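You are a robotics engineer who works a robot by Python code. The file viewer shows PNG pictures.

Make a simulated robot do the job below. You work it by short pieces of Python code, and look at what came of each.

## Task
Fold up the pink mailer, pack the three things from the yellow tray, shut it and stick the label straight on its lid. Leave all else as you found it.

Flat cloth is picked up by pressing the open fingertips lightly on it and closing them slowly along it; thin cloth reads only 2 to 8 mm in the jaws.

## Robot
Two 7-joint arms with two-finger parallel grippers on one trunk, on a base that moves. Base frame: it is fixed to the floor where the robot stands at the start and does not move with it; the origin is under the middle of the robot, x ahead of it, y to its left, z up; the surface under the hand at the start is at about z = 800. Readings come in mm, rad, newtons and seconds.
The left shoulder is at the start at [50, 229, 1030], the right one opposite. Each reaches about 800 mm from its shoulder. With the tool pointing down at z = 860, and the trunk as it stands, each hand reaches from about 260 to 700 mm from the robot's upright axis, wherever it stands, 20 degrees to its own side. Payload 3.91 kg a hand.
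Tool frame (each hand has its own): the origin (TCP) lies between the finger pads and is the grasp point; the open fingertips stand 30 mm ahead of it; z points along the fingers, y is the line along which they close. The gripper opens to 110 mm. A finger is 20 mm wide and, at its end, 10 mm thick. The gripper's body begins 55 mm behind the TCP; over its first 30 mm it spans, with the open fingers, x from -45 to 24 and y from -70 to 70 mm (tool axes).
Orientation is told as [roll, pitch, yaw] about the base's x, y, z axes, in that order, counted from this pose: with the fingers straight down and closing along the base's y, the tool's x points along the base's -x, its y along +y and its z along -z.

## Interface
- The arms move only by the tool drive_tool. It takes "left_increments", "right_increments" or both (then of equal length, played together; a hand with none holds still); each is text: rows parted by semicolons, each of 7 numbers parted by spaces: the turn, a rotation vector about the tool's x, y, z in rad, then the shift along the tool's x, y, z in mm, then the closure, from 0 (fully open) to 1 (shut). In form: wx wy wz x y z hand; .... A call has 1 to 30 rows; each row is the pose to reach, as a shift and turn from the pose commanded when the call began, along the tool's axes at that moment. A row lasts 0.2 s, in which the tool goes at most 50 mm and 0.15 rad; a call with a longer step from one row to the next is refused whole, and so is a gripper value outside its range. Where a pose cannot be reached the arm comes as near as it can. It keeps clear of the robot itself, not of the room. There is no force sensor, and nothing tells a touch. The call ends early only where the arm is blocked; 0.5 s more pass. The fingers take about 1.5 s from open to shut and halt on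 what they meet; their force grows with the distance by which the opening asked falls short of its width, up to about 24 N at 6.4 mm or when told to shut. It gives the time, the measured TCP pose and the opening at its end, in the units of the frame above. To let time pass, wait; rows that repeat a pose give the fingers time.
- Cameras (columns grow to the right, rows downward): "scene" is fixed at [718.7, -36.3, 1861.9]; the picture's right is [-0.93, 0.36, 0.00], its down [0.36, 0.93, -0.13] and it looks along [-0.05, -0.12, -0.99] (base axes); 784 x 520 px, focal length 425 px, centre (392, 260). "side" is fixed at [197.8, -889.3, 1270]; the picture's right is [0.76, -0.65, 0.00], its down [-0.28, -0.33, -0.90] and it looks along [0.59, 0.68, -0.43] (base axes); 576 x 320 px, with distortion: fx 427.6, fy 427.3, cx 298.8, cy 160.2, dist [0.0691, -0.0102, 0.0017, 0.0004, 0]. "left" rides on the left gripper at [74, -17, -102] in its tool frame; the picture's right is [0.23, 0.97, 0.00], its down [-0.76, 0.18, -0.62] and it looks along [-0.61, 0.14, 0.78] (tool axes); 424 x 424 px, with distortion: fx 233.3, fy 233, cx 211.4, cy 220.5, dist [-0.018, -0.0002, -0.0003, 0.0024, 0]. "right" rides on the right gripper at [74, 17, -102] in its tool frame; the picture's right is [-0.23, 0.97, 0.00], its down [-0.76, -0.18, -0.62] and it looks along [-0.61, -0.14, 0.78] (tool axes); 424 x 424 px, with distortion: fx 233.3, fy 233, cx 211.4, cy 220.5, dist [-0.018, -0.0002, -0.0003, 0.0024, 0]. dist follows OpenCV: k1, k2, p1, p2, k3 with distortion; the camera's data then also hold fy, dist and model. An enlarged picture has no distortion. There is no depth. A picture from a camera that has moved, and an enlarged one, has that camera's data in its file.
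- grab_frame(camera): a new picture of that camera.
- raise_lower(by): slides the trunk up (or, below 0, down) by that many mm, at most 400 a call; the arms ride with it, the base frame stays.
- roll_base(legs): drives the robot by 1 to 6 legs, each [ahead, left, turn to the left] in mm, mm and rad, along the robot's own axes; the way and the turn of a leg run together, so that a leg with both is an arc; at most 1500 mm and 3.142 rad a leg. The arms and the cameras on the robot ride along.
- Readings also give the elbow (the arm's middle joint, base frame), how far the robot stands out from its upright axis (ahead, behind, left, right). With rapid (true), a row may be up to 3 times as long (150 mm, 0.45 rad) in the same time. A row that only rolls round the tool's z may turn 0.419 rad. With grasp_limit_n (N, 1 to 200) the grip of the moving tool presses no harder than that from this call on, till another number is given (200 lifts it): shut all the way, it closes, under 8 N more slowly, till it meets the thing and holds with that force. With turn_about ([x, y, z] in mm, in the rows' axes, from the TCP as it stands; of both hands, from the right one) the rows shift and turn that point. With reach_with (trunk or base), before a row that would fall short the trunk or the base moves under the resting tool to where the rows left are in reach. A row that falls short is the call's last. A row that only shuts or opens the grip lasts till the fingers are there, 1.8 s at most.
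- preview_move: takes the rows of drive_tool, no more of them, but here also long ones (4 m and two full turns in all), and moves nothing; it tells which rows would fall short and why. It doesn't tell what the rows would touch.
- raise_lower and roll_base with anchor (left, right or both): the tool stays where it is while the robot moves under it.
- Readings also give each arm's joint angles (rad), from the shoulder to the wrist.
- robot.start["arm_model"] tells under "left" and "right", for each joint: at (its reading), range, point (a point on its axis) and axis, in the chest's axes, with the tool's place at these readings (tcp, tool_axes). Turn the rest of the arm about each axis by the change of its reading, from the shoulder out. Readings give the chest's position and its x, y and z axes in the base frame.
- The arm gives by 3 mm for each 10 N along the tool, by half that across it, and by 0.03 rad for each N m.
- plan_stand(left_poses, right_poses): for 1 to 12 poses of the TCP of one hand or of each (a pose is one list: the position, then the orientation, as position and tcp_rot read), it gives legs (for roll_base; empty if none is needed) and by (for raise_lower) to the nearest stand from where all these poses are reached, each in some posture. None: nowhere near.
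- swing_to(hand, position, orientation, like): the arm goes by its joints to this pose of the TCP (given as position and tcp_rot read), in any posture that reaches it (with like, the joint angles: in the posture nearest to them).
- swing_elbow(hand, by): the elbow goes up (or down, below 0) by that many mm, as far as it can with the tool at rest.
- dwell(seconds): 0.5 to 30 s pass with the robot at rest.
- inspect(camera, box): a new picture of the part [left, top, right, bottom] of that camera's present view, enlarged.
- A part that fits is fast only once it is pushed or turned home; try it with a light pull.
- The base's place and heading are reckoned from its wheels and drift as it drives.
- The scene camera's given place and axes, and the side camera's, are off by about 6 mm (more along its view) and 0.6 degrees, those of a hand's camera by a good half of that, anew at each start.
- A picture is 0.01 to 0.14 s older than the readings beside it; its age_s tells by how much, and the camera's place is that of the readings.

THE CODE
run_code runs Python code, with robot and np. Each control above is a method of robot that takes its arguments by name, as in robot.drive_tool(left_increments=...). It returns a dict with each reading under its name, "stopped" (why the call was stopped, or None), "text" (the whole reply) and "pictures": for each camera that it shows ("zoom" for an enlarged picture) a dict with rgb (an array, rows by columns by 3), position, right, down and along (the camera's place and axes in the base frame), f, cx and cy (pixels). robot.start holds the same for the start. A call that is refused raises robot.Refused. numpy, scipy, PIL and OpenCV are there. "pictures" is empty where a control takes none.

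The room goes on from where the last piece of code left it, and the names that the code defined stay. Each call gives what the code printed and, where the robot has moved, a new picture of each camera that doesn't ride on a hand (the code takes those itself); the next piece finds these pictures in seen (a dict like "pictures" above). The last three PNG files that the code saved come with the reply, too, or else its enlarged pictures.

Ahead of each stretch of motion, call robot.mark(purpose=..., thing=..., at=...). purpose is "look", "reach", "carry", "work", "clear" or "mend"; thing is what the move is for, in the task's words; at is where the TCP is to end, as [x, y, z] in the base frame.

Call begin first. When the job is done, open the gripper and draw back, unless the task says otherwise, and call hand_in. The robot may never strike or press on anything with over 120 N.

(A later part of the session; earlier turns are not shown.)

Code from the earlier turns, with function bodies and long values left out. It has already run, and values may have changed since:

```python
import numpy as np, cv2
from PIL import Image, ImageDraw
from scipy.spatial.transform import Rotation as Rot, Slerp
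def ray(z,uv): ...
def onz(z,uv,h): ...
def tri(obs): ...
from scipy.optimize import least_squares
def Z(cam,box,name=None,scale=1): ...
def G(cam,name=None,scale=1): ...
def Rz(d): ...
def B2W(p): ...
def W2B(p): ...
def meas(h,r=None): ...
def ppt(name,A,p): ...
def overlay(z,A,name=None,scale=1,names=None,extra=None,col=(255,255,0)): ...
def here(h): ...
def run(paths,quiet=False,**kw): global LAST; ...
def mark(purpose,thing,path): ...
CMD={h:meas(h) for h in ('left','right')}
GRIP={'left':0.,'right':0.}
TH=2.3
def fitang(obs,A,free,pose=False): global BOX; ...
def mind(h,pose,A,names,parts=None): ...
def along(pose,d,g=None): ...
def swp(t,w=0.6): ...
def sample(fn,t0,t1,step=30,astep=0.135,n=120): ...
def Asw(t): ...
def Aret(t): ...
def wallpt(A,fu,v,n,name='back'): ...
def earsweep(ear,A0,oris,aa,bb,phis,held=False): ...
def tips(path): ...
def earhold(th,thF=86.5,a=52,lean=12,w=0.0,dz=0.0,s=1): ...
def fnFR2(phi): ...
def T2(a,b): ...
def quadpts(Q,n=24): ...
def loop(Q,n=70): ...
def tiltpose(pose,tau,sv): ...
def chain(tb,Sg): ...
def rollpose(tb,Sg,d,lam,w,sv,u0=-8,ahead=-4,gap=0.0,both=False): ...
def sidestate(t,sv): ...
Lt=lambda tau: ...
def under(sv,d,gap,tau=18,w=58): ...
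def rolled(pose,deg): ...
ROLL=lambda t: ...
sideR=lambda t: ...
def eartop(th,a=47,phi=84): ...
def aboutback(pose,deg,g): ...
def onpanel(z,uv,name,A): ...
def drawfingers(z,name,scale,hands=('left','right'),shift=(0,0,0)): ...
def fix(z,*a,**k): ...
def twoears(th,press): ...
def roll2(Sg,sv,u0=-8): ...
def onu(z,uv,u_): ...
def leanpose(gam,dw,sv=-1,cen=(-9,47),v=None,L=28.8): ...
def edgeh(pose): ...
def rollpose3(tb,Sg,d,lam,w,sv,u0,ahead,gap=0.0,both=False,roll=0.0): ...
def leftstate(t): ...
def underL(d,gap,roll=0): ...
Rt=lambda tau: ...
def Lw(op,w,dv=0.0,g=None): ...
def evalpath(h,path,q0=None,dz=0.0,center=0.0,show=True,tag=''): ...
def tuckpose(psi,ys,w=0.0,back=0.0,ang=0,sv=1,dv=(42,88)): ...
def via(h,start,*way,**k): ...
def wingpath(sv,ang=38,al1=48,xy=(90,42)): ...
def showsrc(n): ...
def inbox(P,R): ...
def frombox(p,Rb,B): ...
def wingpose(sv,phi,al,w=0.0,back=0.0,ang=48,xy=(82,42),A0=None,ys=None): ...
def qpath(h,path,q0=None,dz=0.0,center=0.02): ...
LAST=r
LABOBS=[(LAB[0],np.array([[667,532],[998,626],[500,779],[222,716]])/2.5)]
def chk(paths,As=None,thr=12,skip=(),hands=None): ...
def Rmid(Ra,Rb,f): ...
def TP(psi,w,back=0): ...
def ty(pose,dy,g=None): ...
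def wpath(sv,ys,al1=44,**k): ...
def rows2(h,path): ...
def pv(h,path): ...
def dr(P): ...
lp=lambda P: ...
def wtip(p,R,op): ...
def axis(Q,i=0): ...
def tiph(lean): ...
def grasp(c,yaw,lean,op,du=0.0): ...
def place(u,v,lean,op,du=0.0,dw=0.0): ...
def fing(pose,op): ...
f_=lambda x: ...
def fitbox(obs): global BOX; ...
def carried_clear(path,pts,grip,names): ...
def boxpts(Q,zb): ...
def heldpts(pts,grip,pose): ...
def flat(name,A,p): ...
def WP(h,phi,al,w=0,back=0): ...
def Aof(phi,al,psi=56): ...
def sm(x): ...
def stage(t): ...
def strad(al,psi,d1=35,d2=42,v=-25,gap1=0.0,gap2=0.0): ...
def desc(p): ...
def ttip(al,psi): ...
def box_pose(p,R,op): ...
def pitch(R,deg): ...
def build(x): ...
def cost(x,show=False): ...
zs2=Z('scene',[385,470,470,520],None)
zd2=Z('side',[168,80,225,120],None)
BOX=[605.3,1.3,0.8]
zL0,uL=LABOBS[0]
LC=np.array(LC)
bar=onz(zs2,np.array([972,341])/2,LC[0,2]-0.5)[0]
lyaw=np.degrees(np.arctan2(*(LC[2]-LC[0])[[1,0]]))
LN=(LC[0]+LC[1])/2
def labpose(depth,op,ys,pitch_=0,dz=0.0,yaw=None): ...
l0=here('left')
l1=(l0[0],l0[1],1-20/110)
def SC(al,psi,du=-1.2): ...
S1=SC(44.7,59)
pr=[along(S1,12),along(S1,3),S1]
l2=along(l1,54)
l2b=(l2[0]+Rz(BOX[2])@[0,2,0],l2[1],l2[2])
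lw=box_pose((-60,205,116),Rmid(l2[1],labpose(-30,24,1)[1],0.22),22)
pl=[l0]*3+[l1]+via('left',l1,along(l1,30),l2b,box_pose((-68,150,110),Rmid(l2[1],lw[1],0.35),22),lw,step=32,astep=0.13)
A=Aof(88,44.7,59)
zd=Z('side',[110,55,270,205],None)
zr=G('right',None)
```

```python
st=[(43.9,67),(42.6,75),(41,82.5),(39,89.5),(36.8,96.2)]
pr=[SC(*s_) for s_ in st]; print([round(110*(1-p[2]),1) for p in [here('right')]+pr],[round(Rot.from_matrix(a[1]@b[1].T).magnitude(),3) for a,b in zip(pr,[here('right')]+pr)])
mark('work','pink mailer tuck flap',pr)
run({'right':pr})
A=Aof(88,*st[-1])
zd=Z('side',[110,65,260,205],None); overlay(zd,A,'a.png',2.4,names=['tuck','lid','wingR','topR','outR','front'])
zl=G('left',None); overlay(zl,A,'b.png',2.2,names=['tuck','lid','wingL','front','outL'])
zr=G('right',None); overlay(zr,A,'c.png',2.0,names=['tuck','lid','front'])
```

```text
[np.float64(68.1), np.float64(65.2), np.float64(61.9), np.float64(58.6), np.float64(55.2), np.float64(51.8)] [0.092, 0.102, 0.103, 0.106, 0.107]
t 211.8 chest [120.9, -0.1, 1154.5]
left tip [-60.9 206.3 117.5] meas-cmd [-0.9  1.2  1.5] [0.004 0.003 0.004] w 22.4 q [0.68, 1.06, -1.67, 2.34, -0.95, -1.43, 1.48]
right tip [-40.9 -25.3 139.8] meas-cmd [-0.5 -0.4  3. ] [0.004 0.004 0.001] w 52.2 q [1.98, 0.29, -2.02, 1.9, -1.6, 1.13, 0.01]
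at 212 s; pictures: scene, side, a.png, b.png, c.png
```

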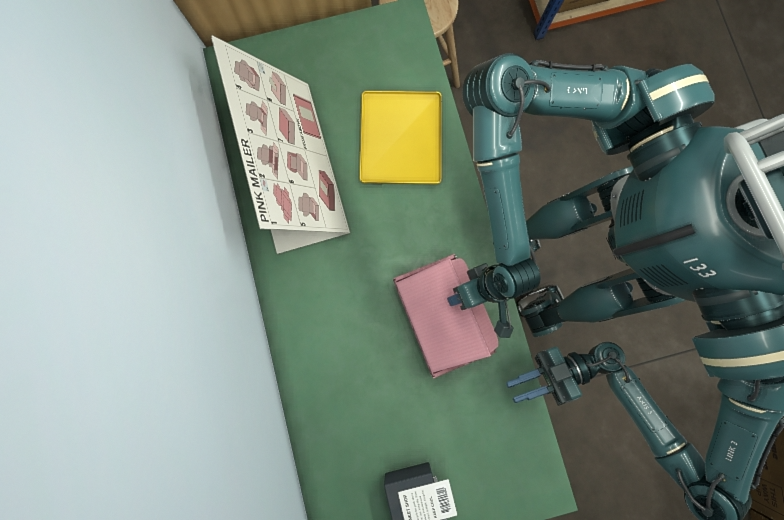

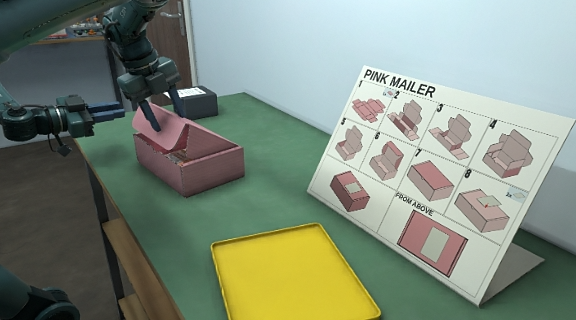

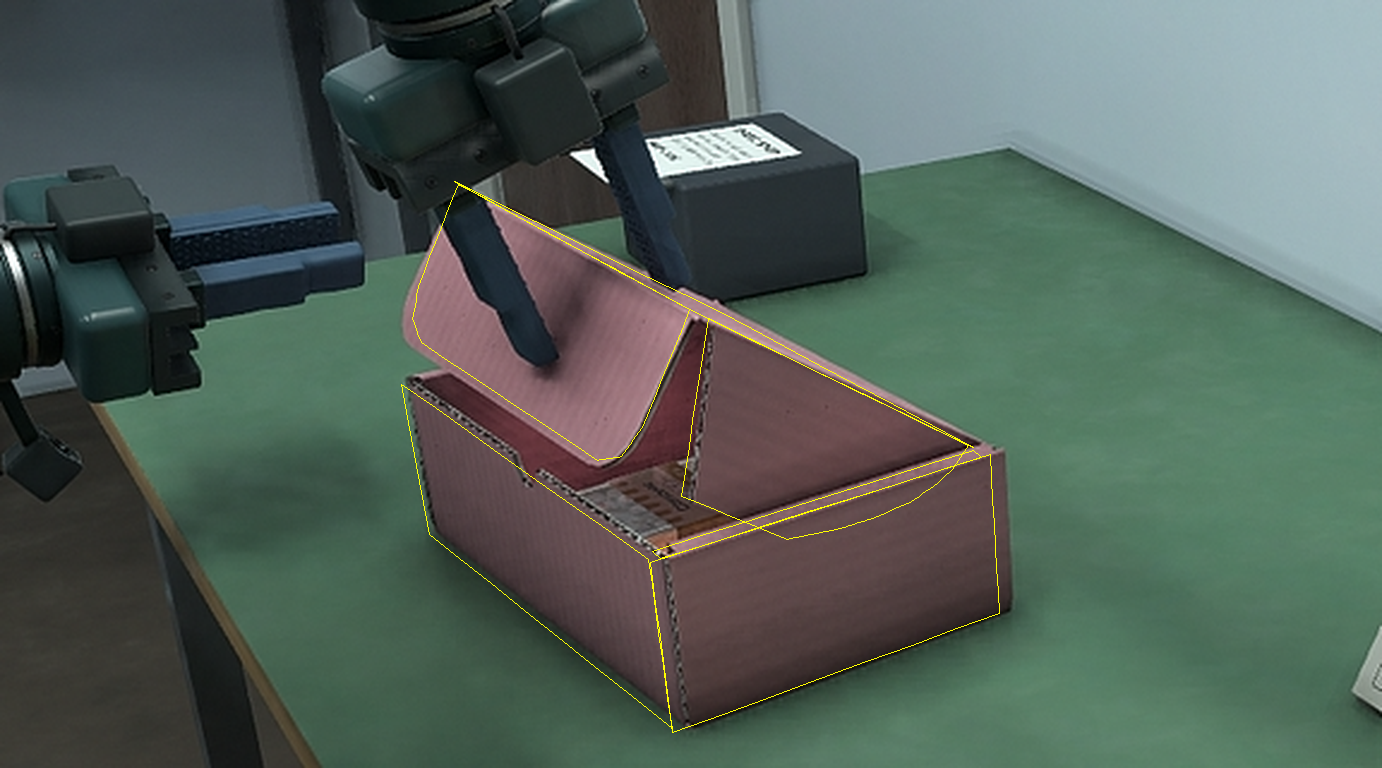

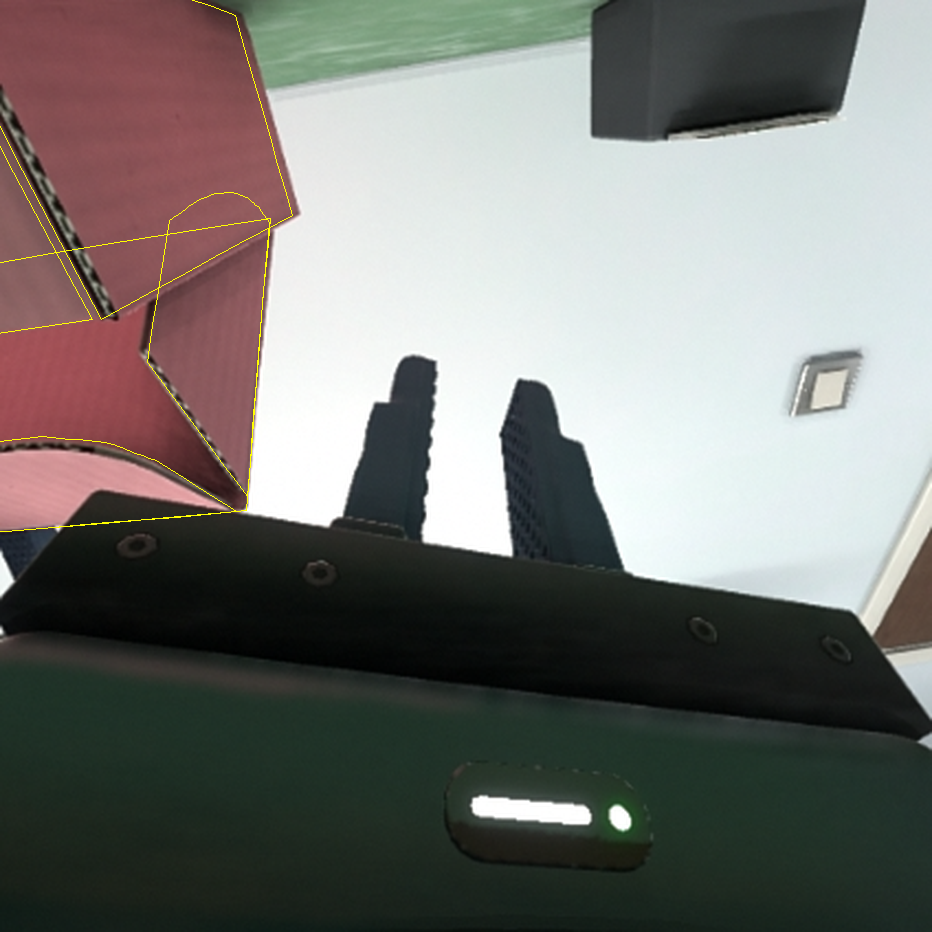

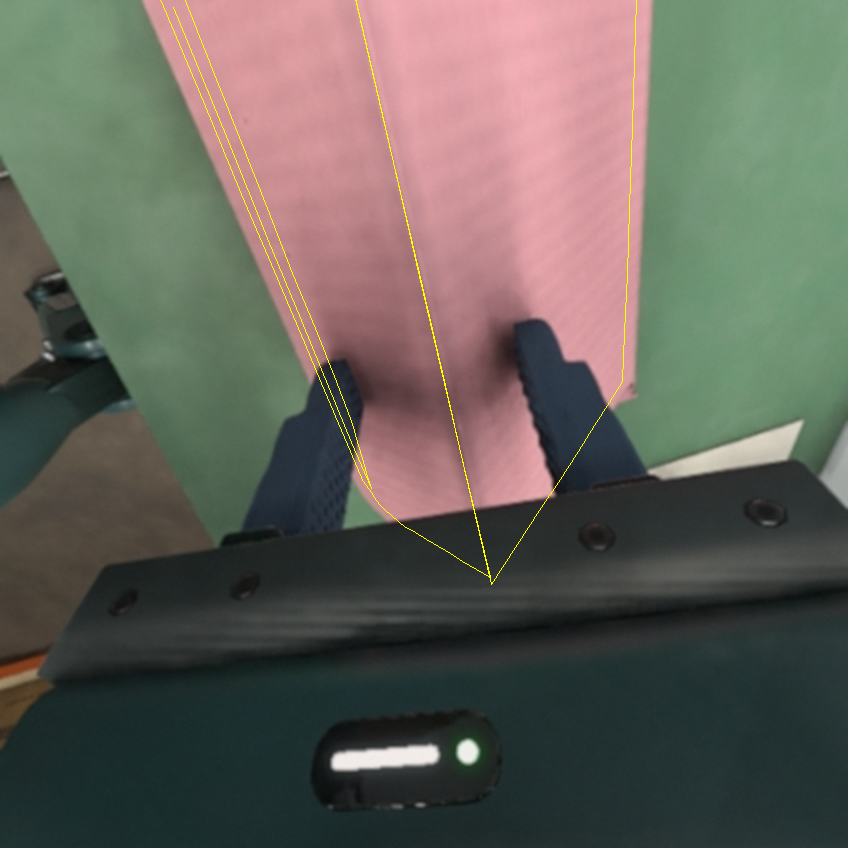

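```python
zs=Z('scene',[385,245,515,385],None)
Image.fromarray(zs['rgb']).resize((zs['rgb'].shape[1]*2,zs['rgb'].shape[0]*2),Image.LANCZOS).save('a.png')
B1=fitbox([(zd,np.array([667,555])/2.4,(-78,-122.7,76)),(zd,np.array([1005,452])/2.4,(78,-122.7,76)),(zd,np.array([687,726])/2.4,(-78,-121.5,0)),(zl,np.array([300,213])/2.2,(78,122.7,76)),(zl,np.array([117,320])/2.2,(-78,122.7,76))])
BOX=B1
A=fitang([(zd,np.array([699,318])/2.4,'lid',(299,-108.8)),(zl,np.array([141,349])/2.2,'wingL',(269.3,174.3)),(zl,np.array([246,511])/2.2,'lid',(299,108.8)),(zd,np.array([604,464])/2.4,'tuck',(367.6,-83))],A,['lid','tuck'])
print('alpha',180-A['back']-A['lid'])
overlay(zd,A,'b.png',2.4,names=['tuck','lid','wingR','topR','outR','front']); overlay(zr,A,'c.png',2.0,names=['tuck','lid'])
def contacts(A):
    P,R=meas('right'); op=LAST['right_gripper_width']
    t1=W2B(P+R@[0,op/2,30]); t2=W2B(P+R@[0,-op/2,30])
    print('top',t1.round(1),(flat('lid',A,t1)-[299,0,0]).round(1),'front',t2.round(1),(flat('tuck',A,t2)-[299,0,0]).round(1))
contacts(A)
```

```text
[609.6   2.6   1.7] [ 0.2  2.1 -0.5 -0.6  0.3  2.5  1.8 -0.2 -0.3 -1.9]
{'lid': np.float64(55.3), 'tuck': np.float64(93.8)}  res px [ 2.3  0.2  2.4 -0.7 -0.4 -3.2 -0.2  0.5]
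alpha 35.24127296909719
top [-20.6 -26.2 147.2] [-27.7 -26.2  -2.3] front [-70.6 -25.4 132.3] [ 38.4 -25.4  -7. ]
at 212 s; pictures: a.png, b.png, c.png
```

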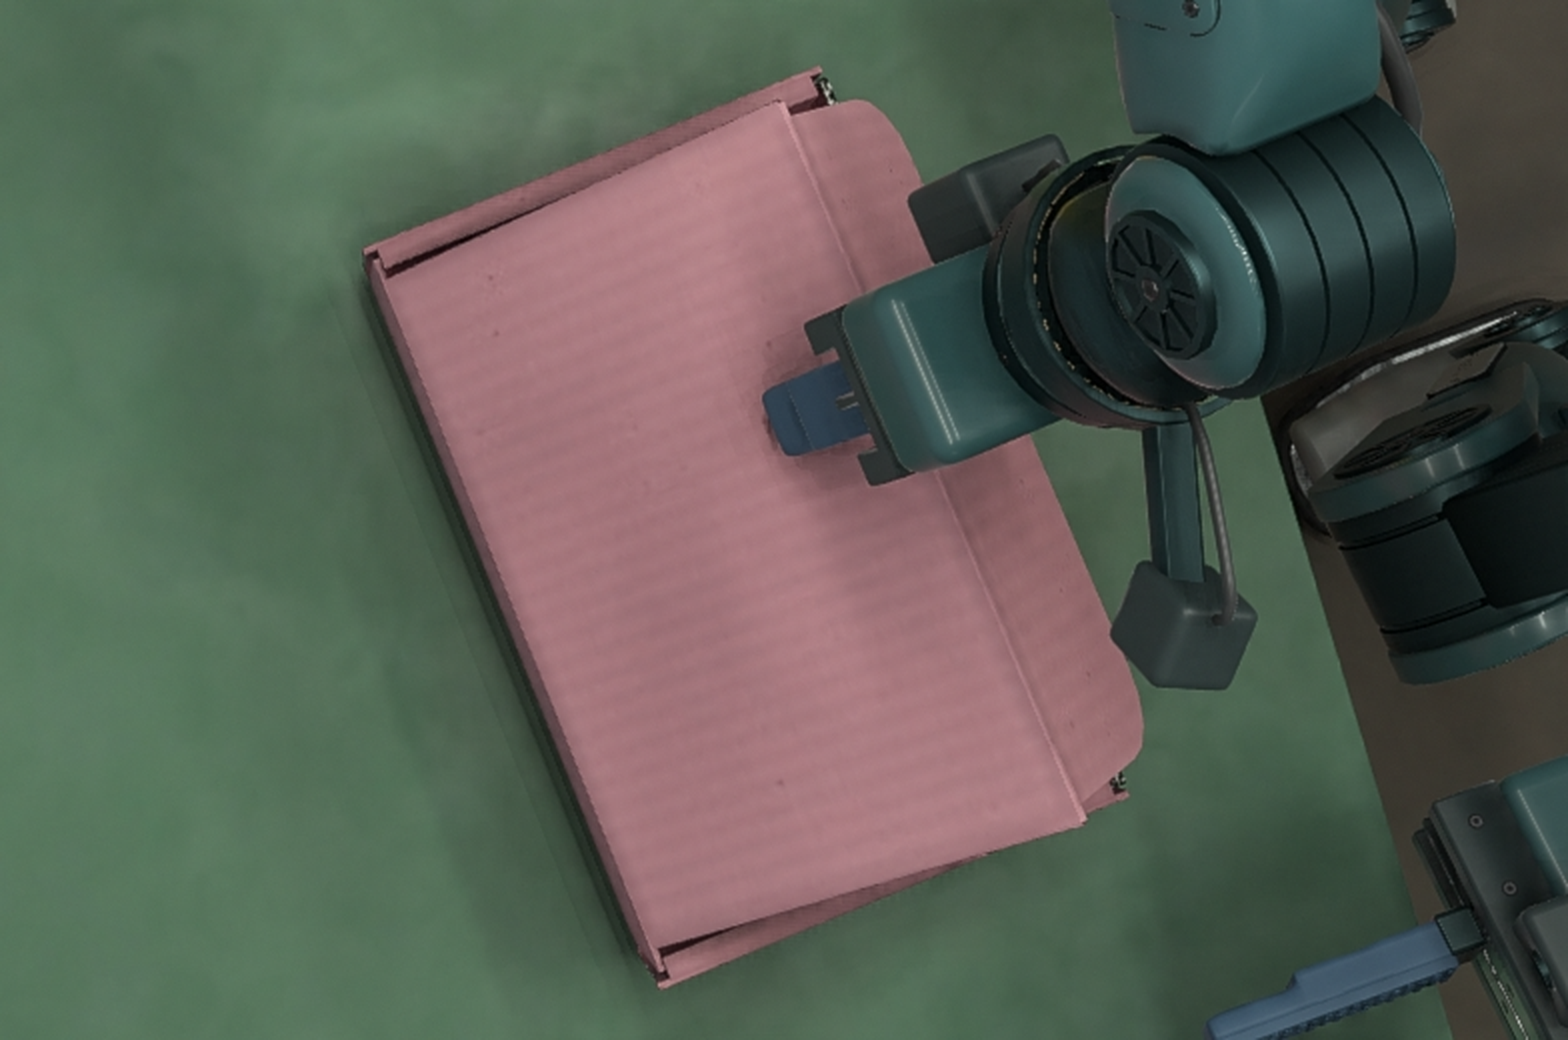

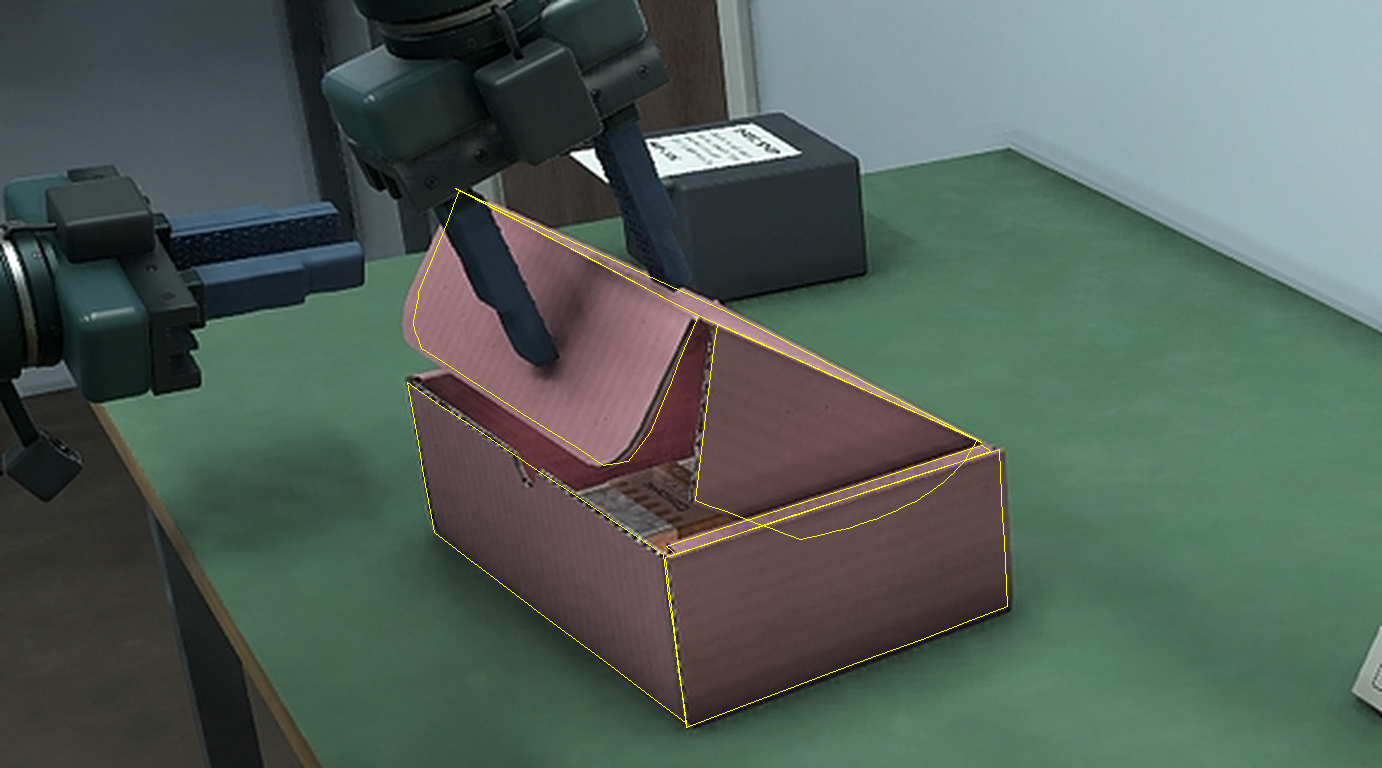

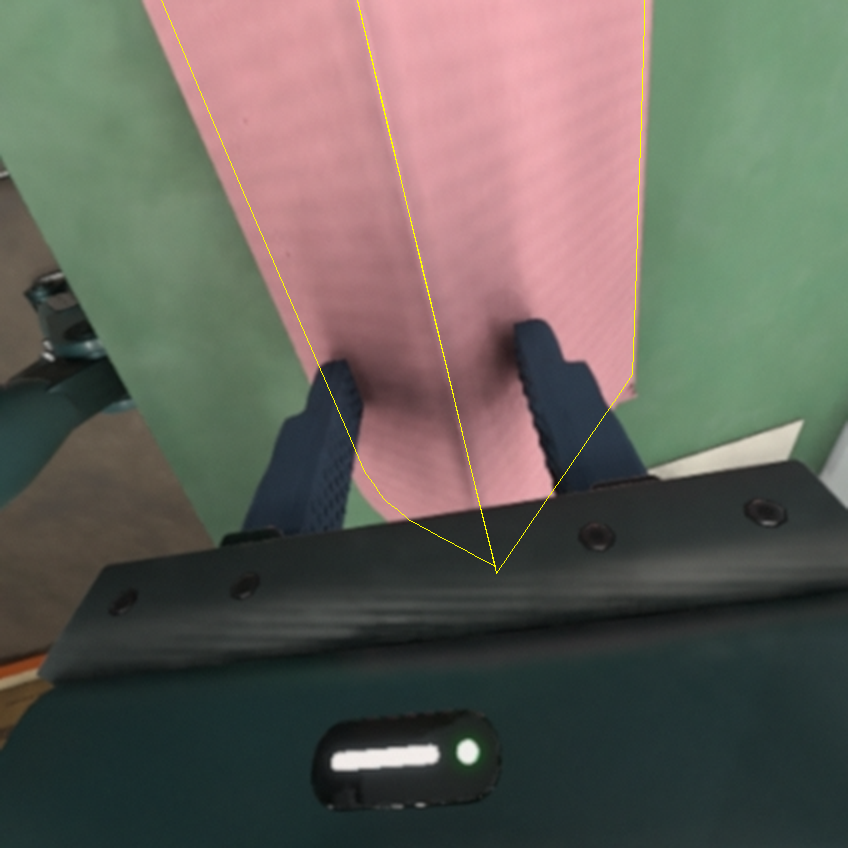

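```python
def fitall(pts,lines,A,free=('lid','tuck')):
    """pts: (z,uv,panel or None,point); lines: (z,uv,panel,a,b)"""
    global BOX
    A=dict(A); B0=list(BOX)
    def W(n,p):
        p=np.array(p,float)
        if n is None: return B2W(p[None])
        return B2W(ppt(n,A,(np.r_[p,0] if len(p)==2 else p)[None]))
    def f(x):
        global BOX
        BOX=list(x[:3])
        for n,v in zip(free,x[3:]): A[n]=v
        r=[]
        for z,uv,n,p in pts:
            P=W(n,p)[0]; d=np.ravel(ray(z,np.array(uv,float))); d/=np.linalg.norm(d); e=np.cross(P-z['position'],d); r+=list(e)
        for z,uv,n,a,b in lines:
            Pa,Pb=W(n,a)[0],W(n,b)[0]; d=np.ravel(ray(z,np.array(uv,float))); c=np.cross(Pb-Pa,d); r.append((Pa-z['position'])@c/np.linalg.norm(c))
        return np.array(r)
    s=least_squares(f,B0+[A[n] for n in free]); r=f(s.x); BOX=[float(v) for v in s.x[:3]]
    k=3*len(pts); print(np.round(BOX,1),'alpha %.1f'%(180-A['back']-A['lid']),{n:round(float(A[n]),1) for n in free},'pts',np.linalg.norm(r[:k].reshape(-1,3),axis=1).round(1),'lines',r[k:].round(1)); return A
S=lambda uv,s: np.array(uv,float)/s
TB=((367.6,-80,-TH/2),(367.6,80,-TH/2))
pts=[(zs,S((363,249),2),None,(78,-123.3,76.5)),(zs,S((662,989),2),None,(78,123.3,76.5)),(zs,S((820,67),2),None,(-78,-123.3,76.5)),(zs,S((1128,797),2),None,(-78,123.3,76.5)),
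 (zs,S((783,102),2),'lid',(299,-109.5,-TH/2)),(zs,S((1086,822),2),'lid',(299,109.5,-TH/2)),(zd,S((699,316),2.4),'lid',(299,-109.5,0)),(zl,S((246,511),2.2),'lid',(299,109.5,0)),
 (zd,S((667,555),2.4),None,(-78,-123.3,76.5)),(zl,S((117,320),2.2),None,(-78,123.3,76.5))]
lines=[(zs,S(uv,2),'tuck',*TB) for uv in [(915,180),(1032,440),(1110,632)]]+[(zr,S(uv,2),'tuck',*TB) for uv in [(142,0),(305,385)]]+[(zd,S(uv,2.4),'tuck',*TB) for uv in [(408,345),(585,460)]]
A=fitall(pts,lines,A); contacts(A)
overlay(zd,A,'b.png',2.4,names=['tuck','lid','wingR','topR','outR','front']); overlay(zr,A,'c.png',2.0,names=['tuck','lid'])
```

```text
Traceback (most recent call last):
  File "code203", line 28, in <module>
    A=fitall(pts,lines,A); contacts(A)
  File "code203", line 20, in fitall
    s=least_squares(f,B0+[A[n] for n in free]); r=f(s.x); BOX=[float(v) for v in s.x[:3]]
  File "code203", line 16, in f
    P=W(n,p)[0]; d=np.ravel(ray(z,np.array(uv,float))); d/=np.linalg.norm(d); e=np.cross(P-z['position'],d); r+=list(e)
                   ~~~~~~~~^^^^^^^^^^^^^^^^^^^^^^^^^^^
ValueError: setting an array element with a sequence. The requested array has an inhomogeneous shape after 1 dimensions. The detected shape was (2,) + inhomogeneous part.
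at 212 s; pictures: none, as the robot has not moved
```

```python
def rdir(z,uv):
    d=np.ravel(ray(z,np.array(uv,float))[1]); return d/np.linalg.norm(d)
def fitall(pts,lines,A,free=('lid','tuck')):
    global BOX
    A=dict(A); B0=list(BOX)
    def W(n,p):
        p=np.array(p,float)
        if n is None: return B2W(p[None])
        return B2W(ppt(n,A,(np.r_[p,0] if len(p)==2 else p)[None]))
    dp=[rdir(o[0],o[1]) for o in pts]; dl=[rdir(o[0],o[1]) for o in lines]
    def f(x):
        global BOX
        BOX=list(x[:3])
        for n,v in zip(free,x[3:]): A[n]=v
        r=[]
        for (z,uv,n,p),d in zip(pts,dp): r+=list(np.cross(W(n,p)[0]-z['position'],d))
        for (z,uv,n,a,b),d in zip(lines,dl):
            Pa,Pb=W(n,a)[0],W(n,b)[0]; c=np.cross(Pb-Pa,d); r.append((Pa-z['position'])@c/np.linalg.norm(c))
        return np.array(r)
    s=least_squares(f,B0+[A[n] for n in free]); r=f(s.x); BOX=[float(v) for v in s.x[:3]]
    k=3*len(pts); print(np.round(BOX,1),'alpha %.1f'%(180-A['back']-A['lid']),{n:round(float(A[n]),1) for n in free},'pts',np.linalg.norm(r[:k].reshape(-1,3),axis=1).round(1),'lines',r[k:].round(1)); return A
A=fitall(pts,lines,A); contacts(A)
overlay(zd,A,'b.png',2.4,names=['tuck','lid','wingR','topR','outR','front']); overlay(zr,A,'c.png',2.0,names=['tuck','lid'])
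```

```text
[609.5   1.9   1.3] alpha 35.0 {'lid': 55.5, 'tuck': 89.8} pts [1.6 2.3 2.2 2.9 2.1 1.4 2.4 3.3 2.  1.3] lines [ 1.2 -0.3  0.9  0.4 -2.2 -0.4  0.1]
top [-20.3 -25.7 147.2] [-28.  -25.7  -2.9] front [-70.3 -25.3 132.3] [ 38.1 -25.3  -4.2]
at 212 s; pictures: b.png, c.png
```

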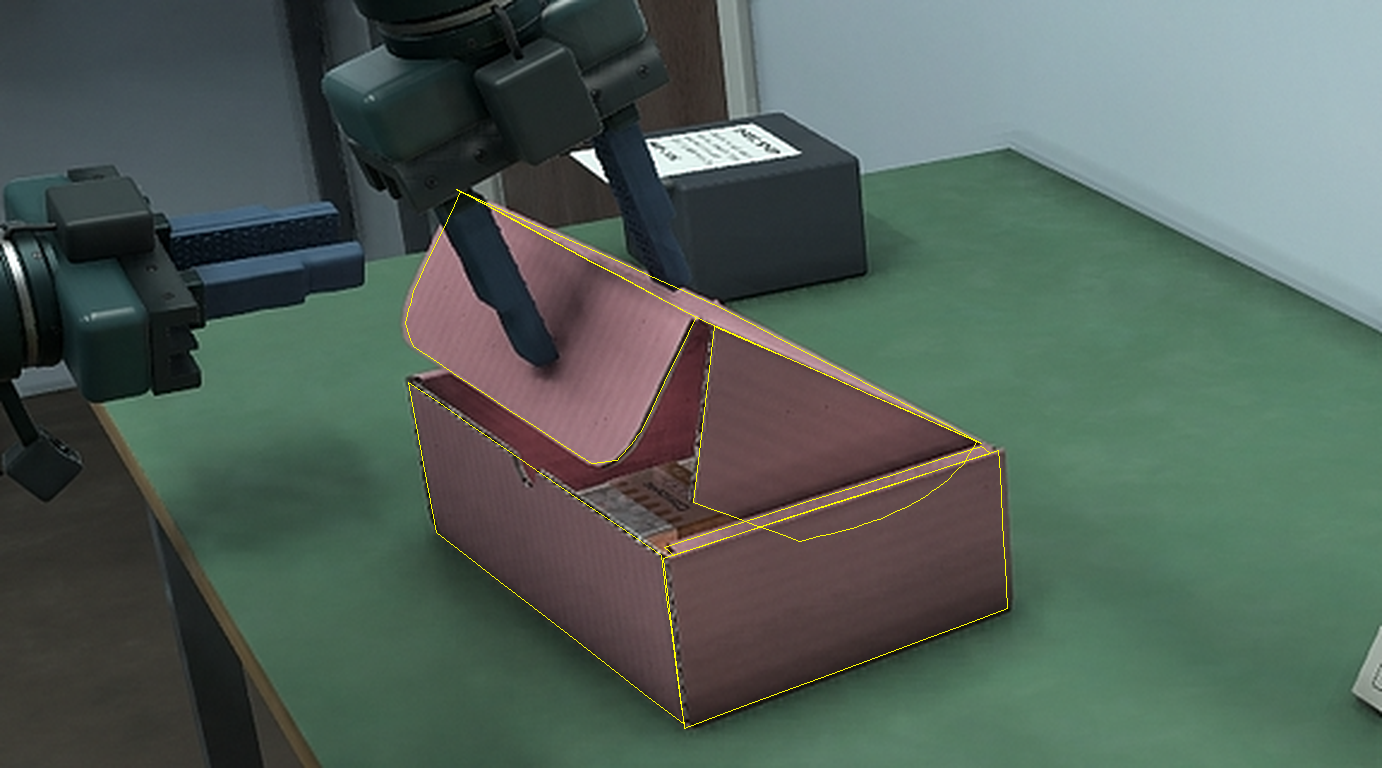

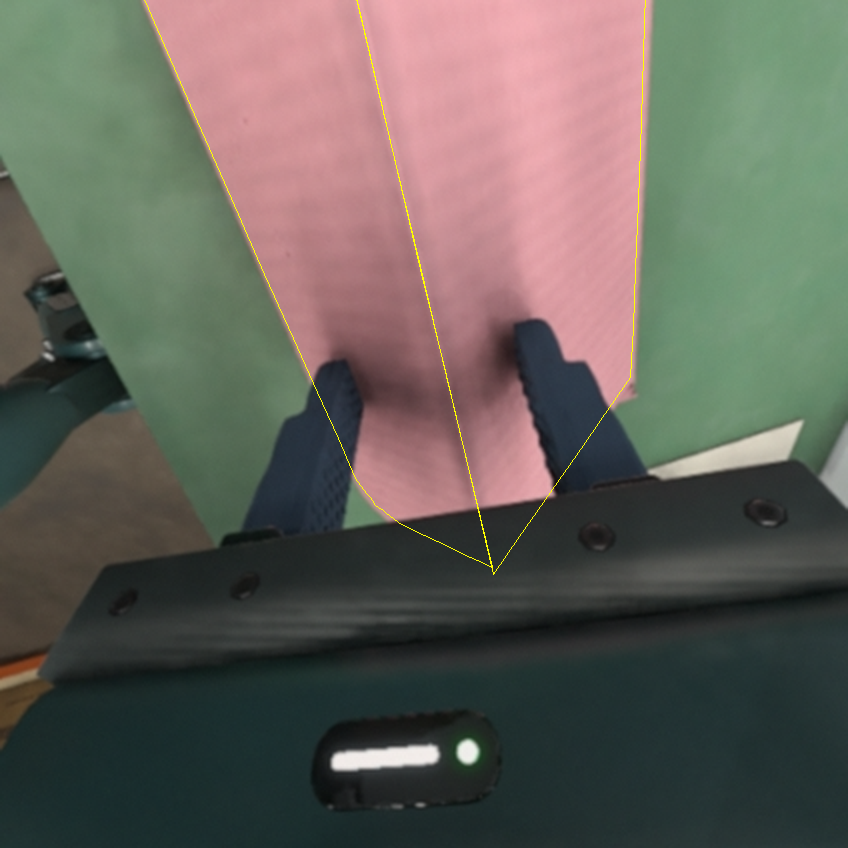

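```python
def rebase(A):
    """contact places as they are, and the offset between command and reading"""
    global CT
    P,R=meas('right'); op=LAST['right_gripper_width']
    t1=flat('lid',A,W2B(P+R@[0,op/2,30])); t2=flat('tuck',A,W2B(P+R@[0,-op/2,30]))
    CT=dict(d1=299-t1[0],d2=t2[0]-299,v=(t1[1]+t2[1])/2,gap1=-t1[2]-TH/2,gap2=-t2[2]-TH/2)
    return CMD['right'][0]-P, 110*(1-GRIP['right'])-op
dP,dop=rebase(A); print(CT,dP.round(1),dop)
def SC(al,psi,extra=0.0):
    p=strad(al,psi,**CT); return (p[0]+dP,p[1],1-(110*(1-p[2])+dop-extra)/110)
st=[(34.2,96,0.3),(33,102.5,0.6),(31.5,109,0.9)]
pr=[SC(*s_) for s_ in st]; print([round(110*(1-p[2]),1) for p in [here('right')]+pr],[round(Rot.from_matrix(a[1]@b[1].T).magnitude(),3) for a,b in zip(pr,[here('right')]+pr)])
print([ttip(s_[0],s_[1]) for s_ in st],ttip(31.5,100),[desc(p) for p in pr])
```

```text
{'d1': np.float64(28.000940496302974), 'd2': np.float64(38.074066102061465), 'v': np.float64(-25.505723646184812), 'gap1': np.float64(1.7582329754182902), 'gap2': np.float64(3.0819898649062423)} [ 0.5  0.4 -3. ] -0.3562981782497303
[np.float64(51.8), np.float64(49.3), np.float64(46.5), np.float64(43.5)] [0.079, 0.094, 0.101]
[array([-79.5,  99.2]), array([-72.9,  92.7]), array([-65.9,  86.6])] [-76.1  89.9] ['lean 21 op 49.3 top [-21.1 142.7] front [-67.  124.8]', 'lean 27 op 46.5 top [-22.6 140.6] front [-64.1 119.6]', 'lean 33 op 43.5 top [-24.5 137.8] front [-61.2 114.4]']
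at 212 s; pictures: none, as the robot has not moved
```

```python
pr=[(p[0],p[1],1-w/110) for p,w in zip(pr,(48.7,45.6,42.5))]
mark('work','pink mailer tuck flap',pr)
run({'right':pr})
A=Aof(88,31.5,109)
zd=Z('side',[115,80,255,205],None); overlay(zd,A,'a.png',2.6,names=['tuck','lid','wingR','topR','outR','front'])
zl=G('left',None); overlay(zl,A,'b.png',2.2,names=['tuck','lid','wingL','front','outL'])
zs=Z('scene',[385,245,515,385],None); overlay(zs,A,'c.png',2,names=['tuck','lid','front'])
zr=G('right',None)
```

```text
t 212.9 chest [120.8, -0.1, 1154.5]
left tip [-63.5 206.2 117.5] meas-cmd [-0.9  1.2  1.5] [0.004 0.003 0.004] w 22.4 q [0.68, 1.06, -1.67, 2.34, -0.95, -1.43, 1.48]
right tip [-43.8 -24.3 128.2] meas-cmd [-1.1  0.6  2. ] [ 0.006 -0.003  0.003] w 42.1 q [1.99, 0.23, -2.11, 2.07, -2.01, 1.14, 0.39]
at 213 s; pictures: scene, side, a.png, b.png, c.png
```

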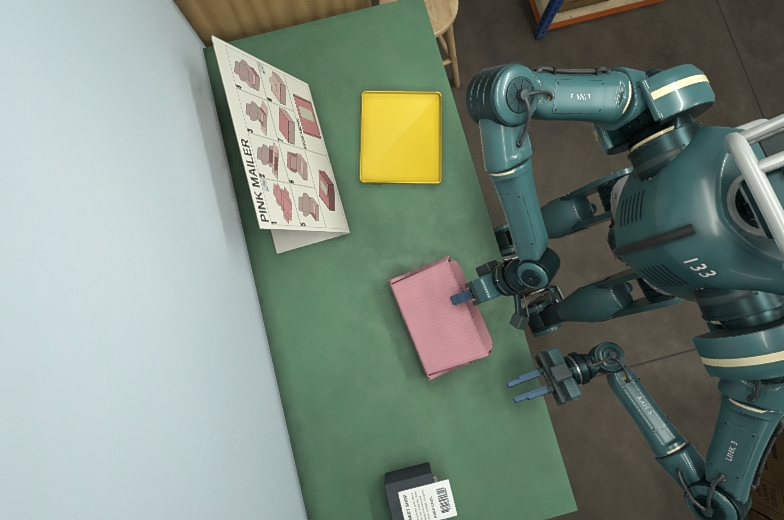

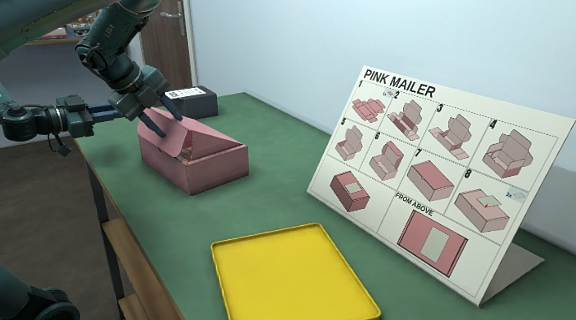

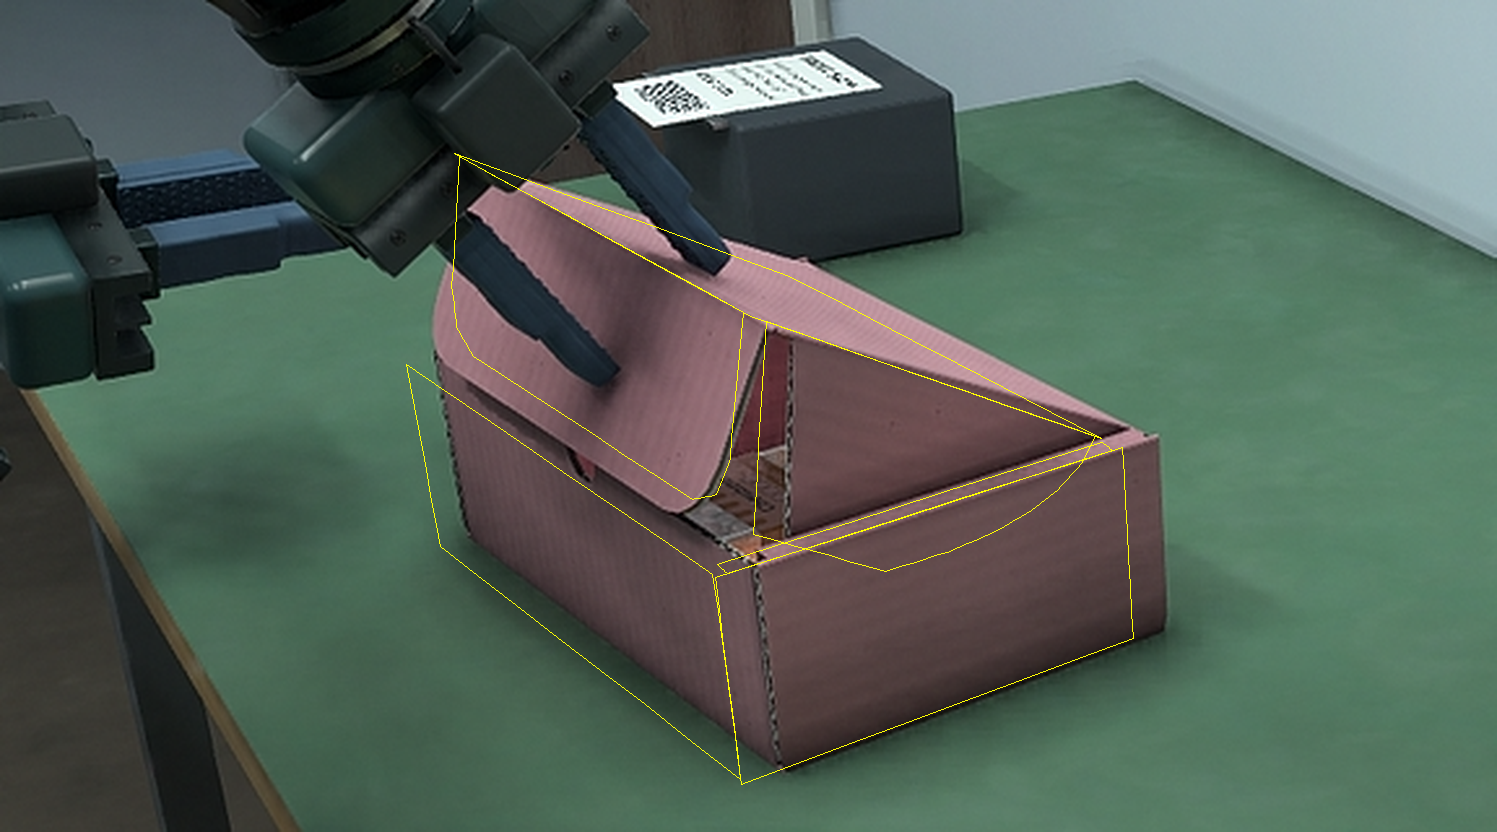

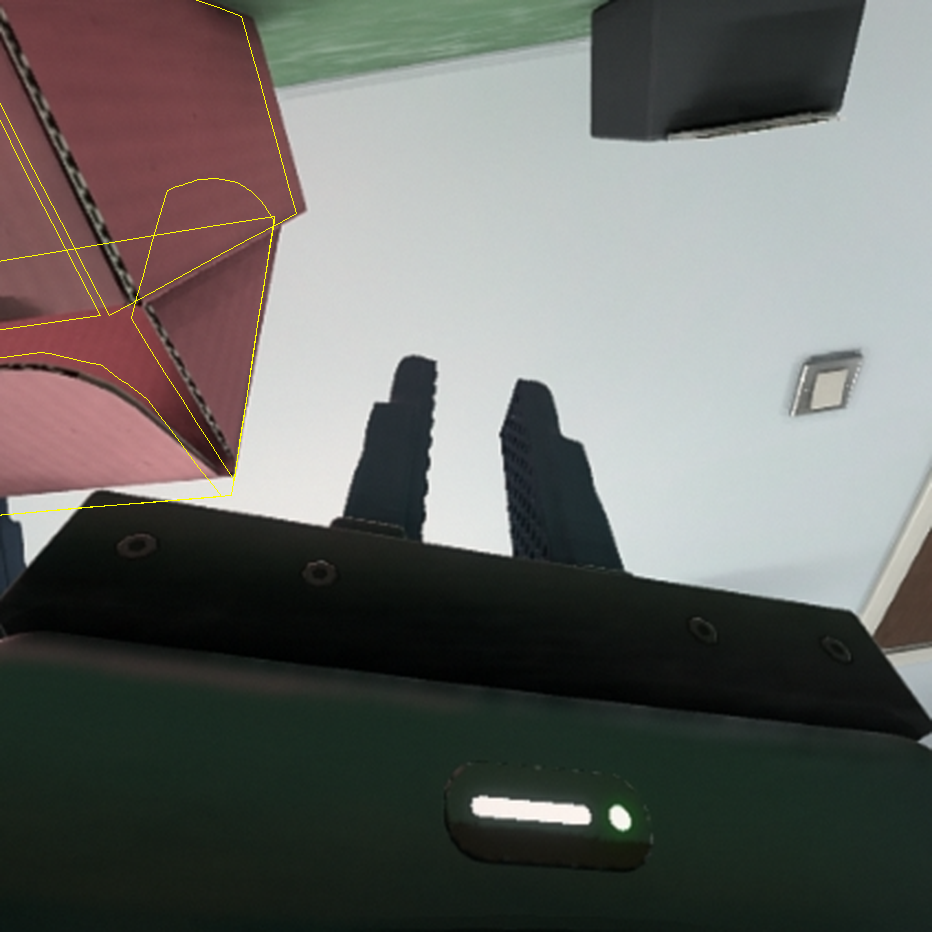

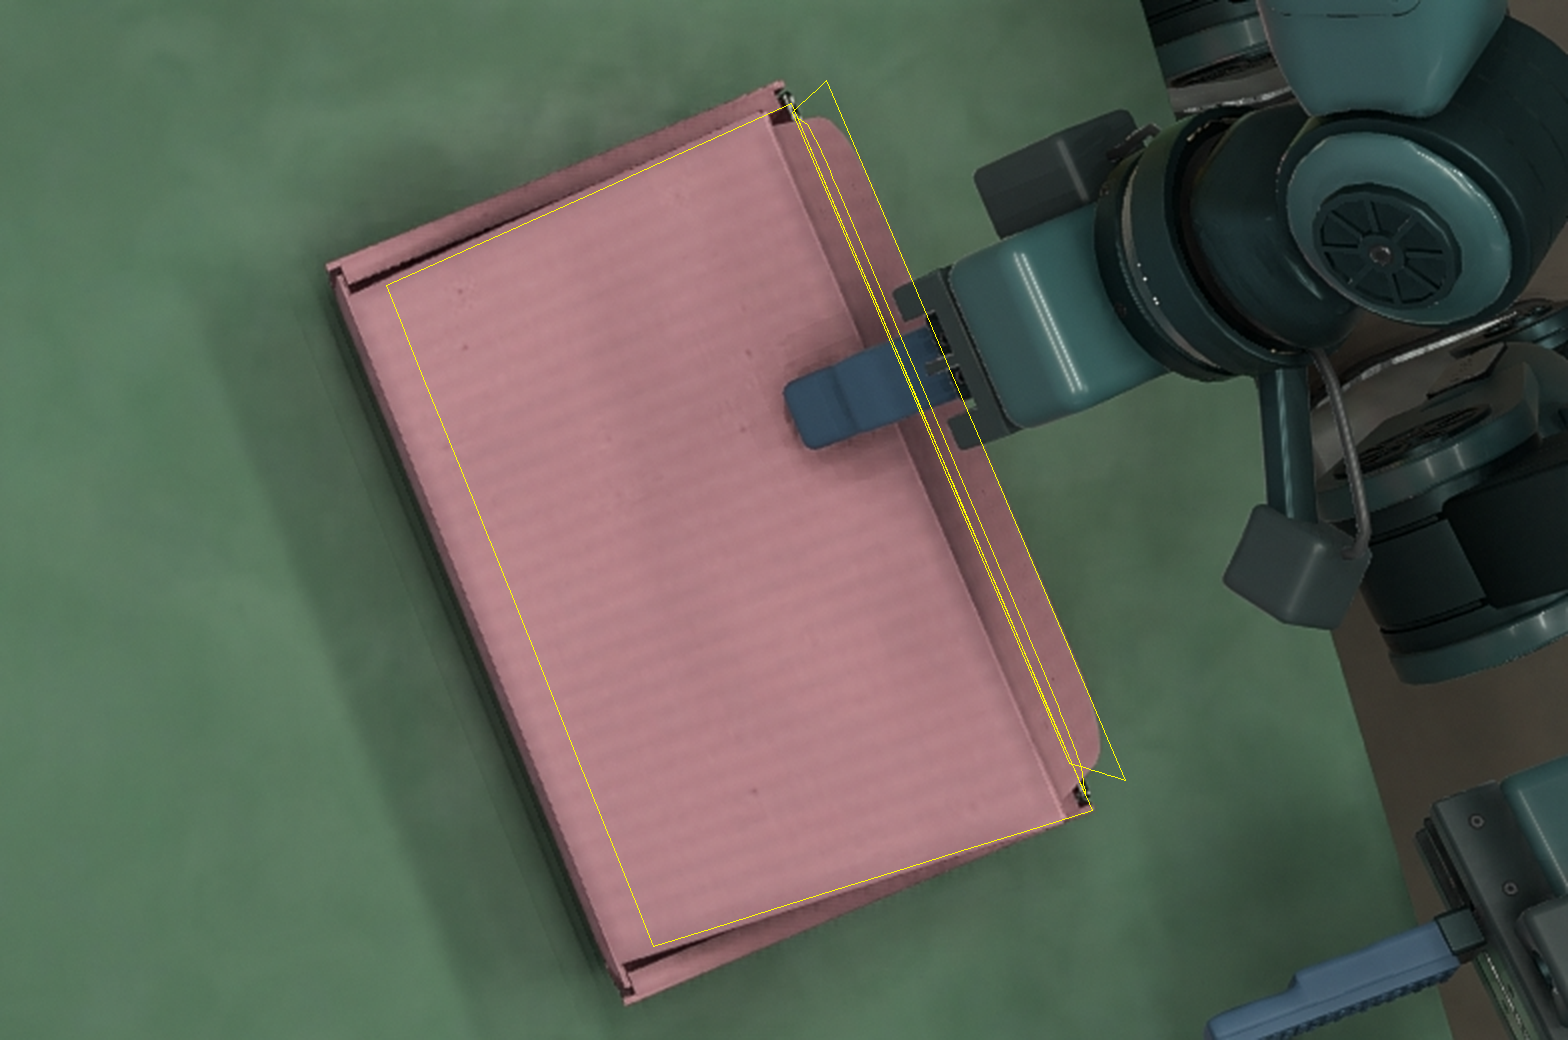

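```python
pts=[(zs,S((325,265),2),None,(78,-123.3,76.5)),(zs,S((626,1005),2),None,(78,123.3,76.5)),(zs,S((782,81),2),None,(-78,-123.3,76.5)),(zs,S((1093,811),2),None,(-78,123.3,76.5)),
 (zs,S((767,111),2),'lid',(299,-109.5,-TH/2)),(zs,S((1066,821),2),'lid',(299,109.5,-TH/2)),(zd,S((772,328),2.6),'lid',(299,-109.5,0)),(zl,S((234,477),2.2),'lid',(299,109.5,0)),
 (zd,S((757,566),2.6),None,(-78,-123.3,76.5))]
lines=[(zs,S(uv,2),'tuck',*TB) for uv in [(853,150),(990,460),(1096,715)]]+[(zd,S(uv,2.6),'tuck',*TB) for uv in [(445,368),(655,507)]]
A=fitall(pts,lines,A); contacts(A)
print(ttip(180-A['back']-A['lid'],A['tuck']))
overlay(zd,A,'a.png',2.6,names=['tuck','lid','wingR','topR','outR','front']); overlay(zr,A,'b.png',2.0,names=['tuck','lid'])
```

```text
[621.7   2.3   1.4] alpha 28.1 {'lid': 62.4, 'tuck': 90.5} pts [1.9 2.3 2.3 2.7 2.4 1.4 2.5 3.7 1. ] lines [ 0.6 -0.5  0.5 -1.1 -0.8]
top [-38.4 -24.3 139.5] [-16.8 -24.3  -2. ] front [-73.9 -24.2 116.8] [ 34.7 -24.2  -4. ]
[-87.1  85.4]
at 213 s; pictures: a.png, b.png
```

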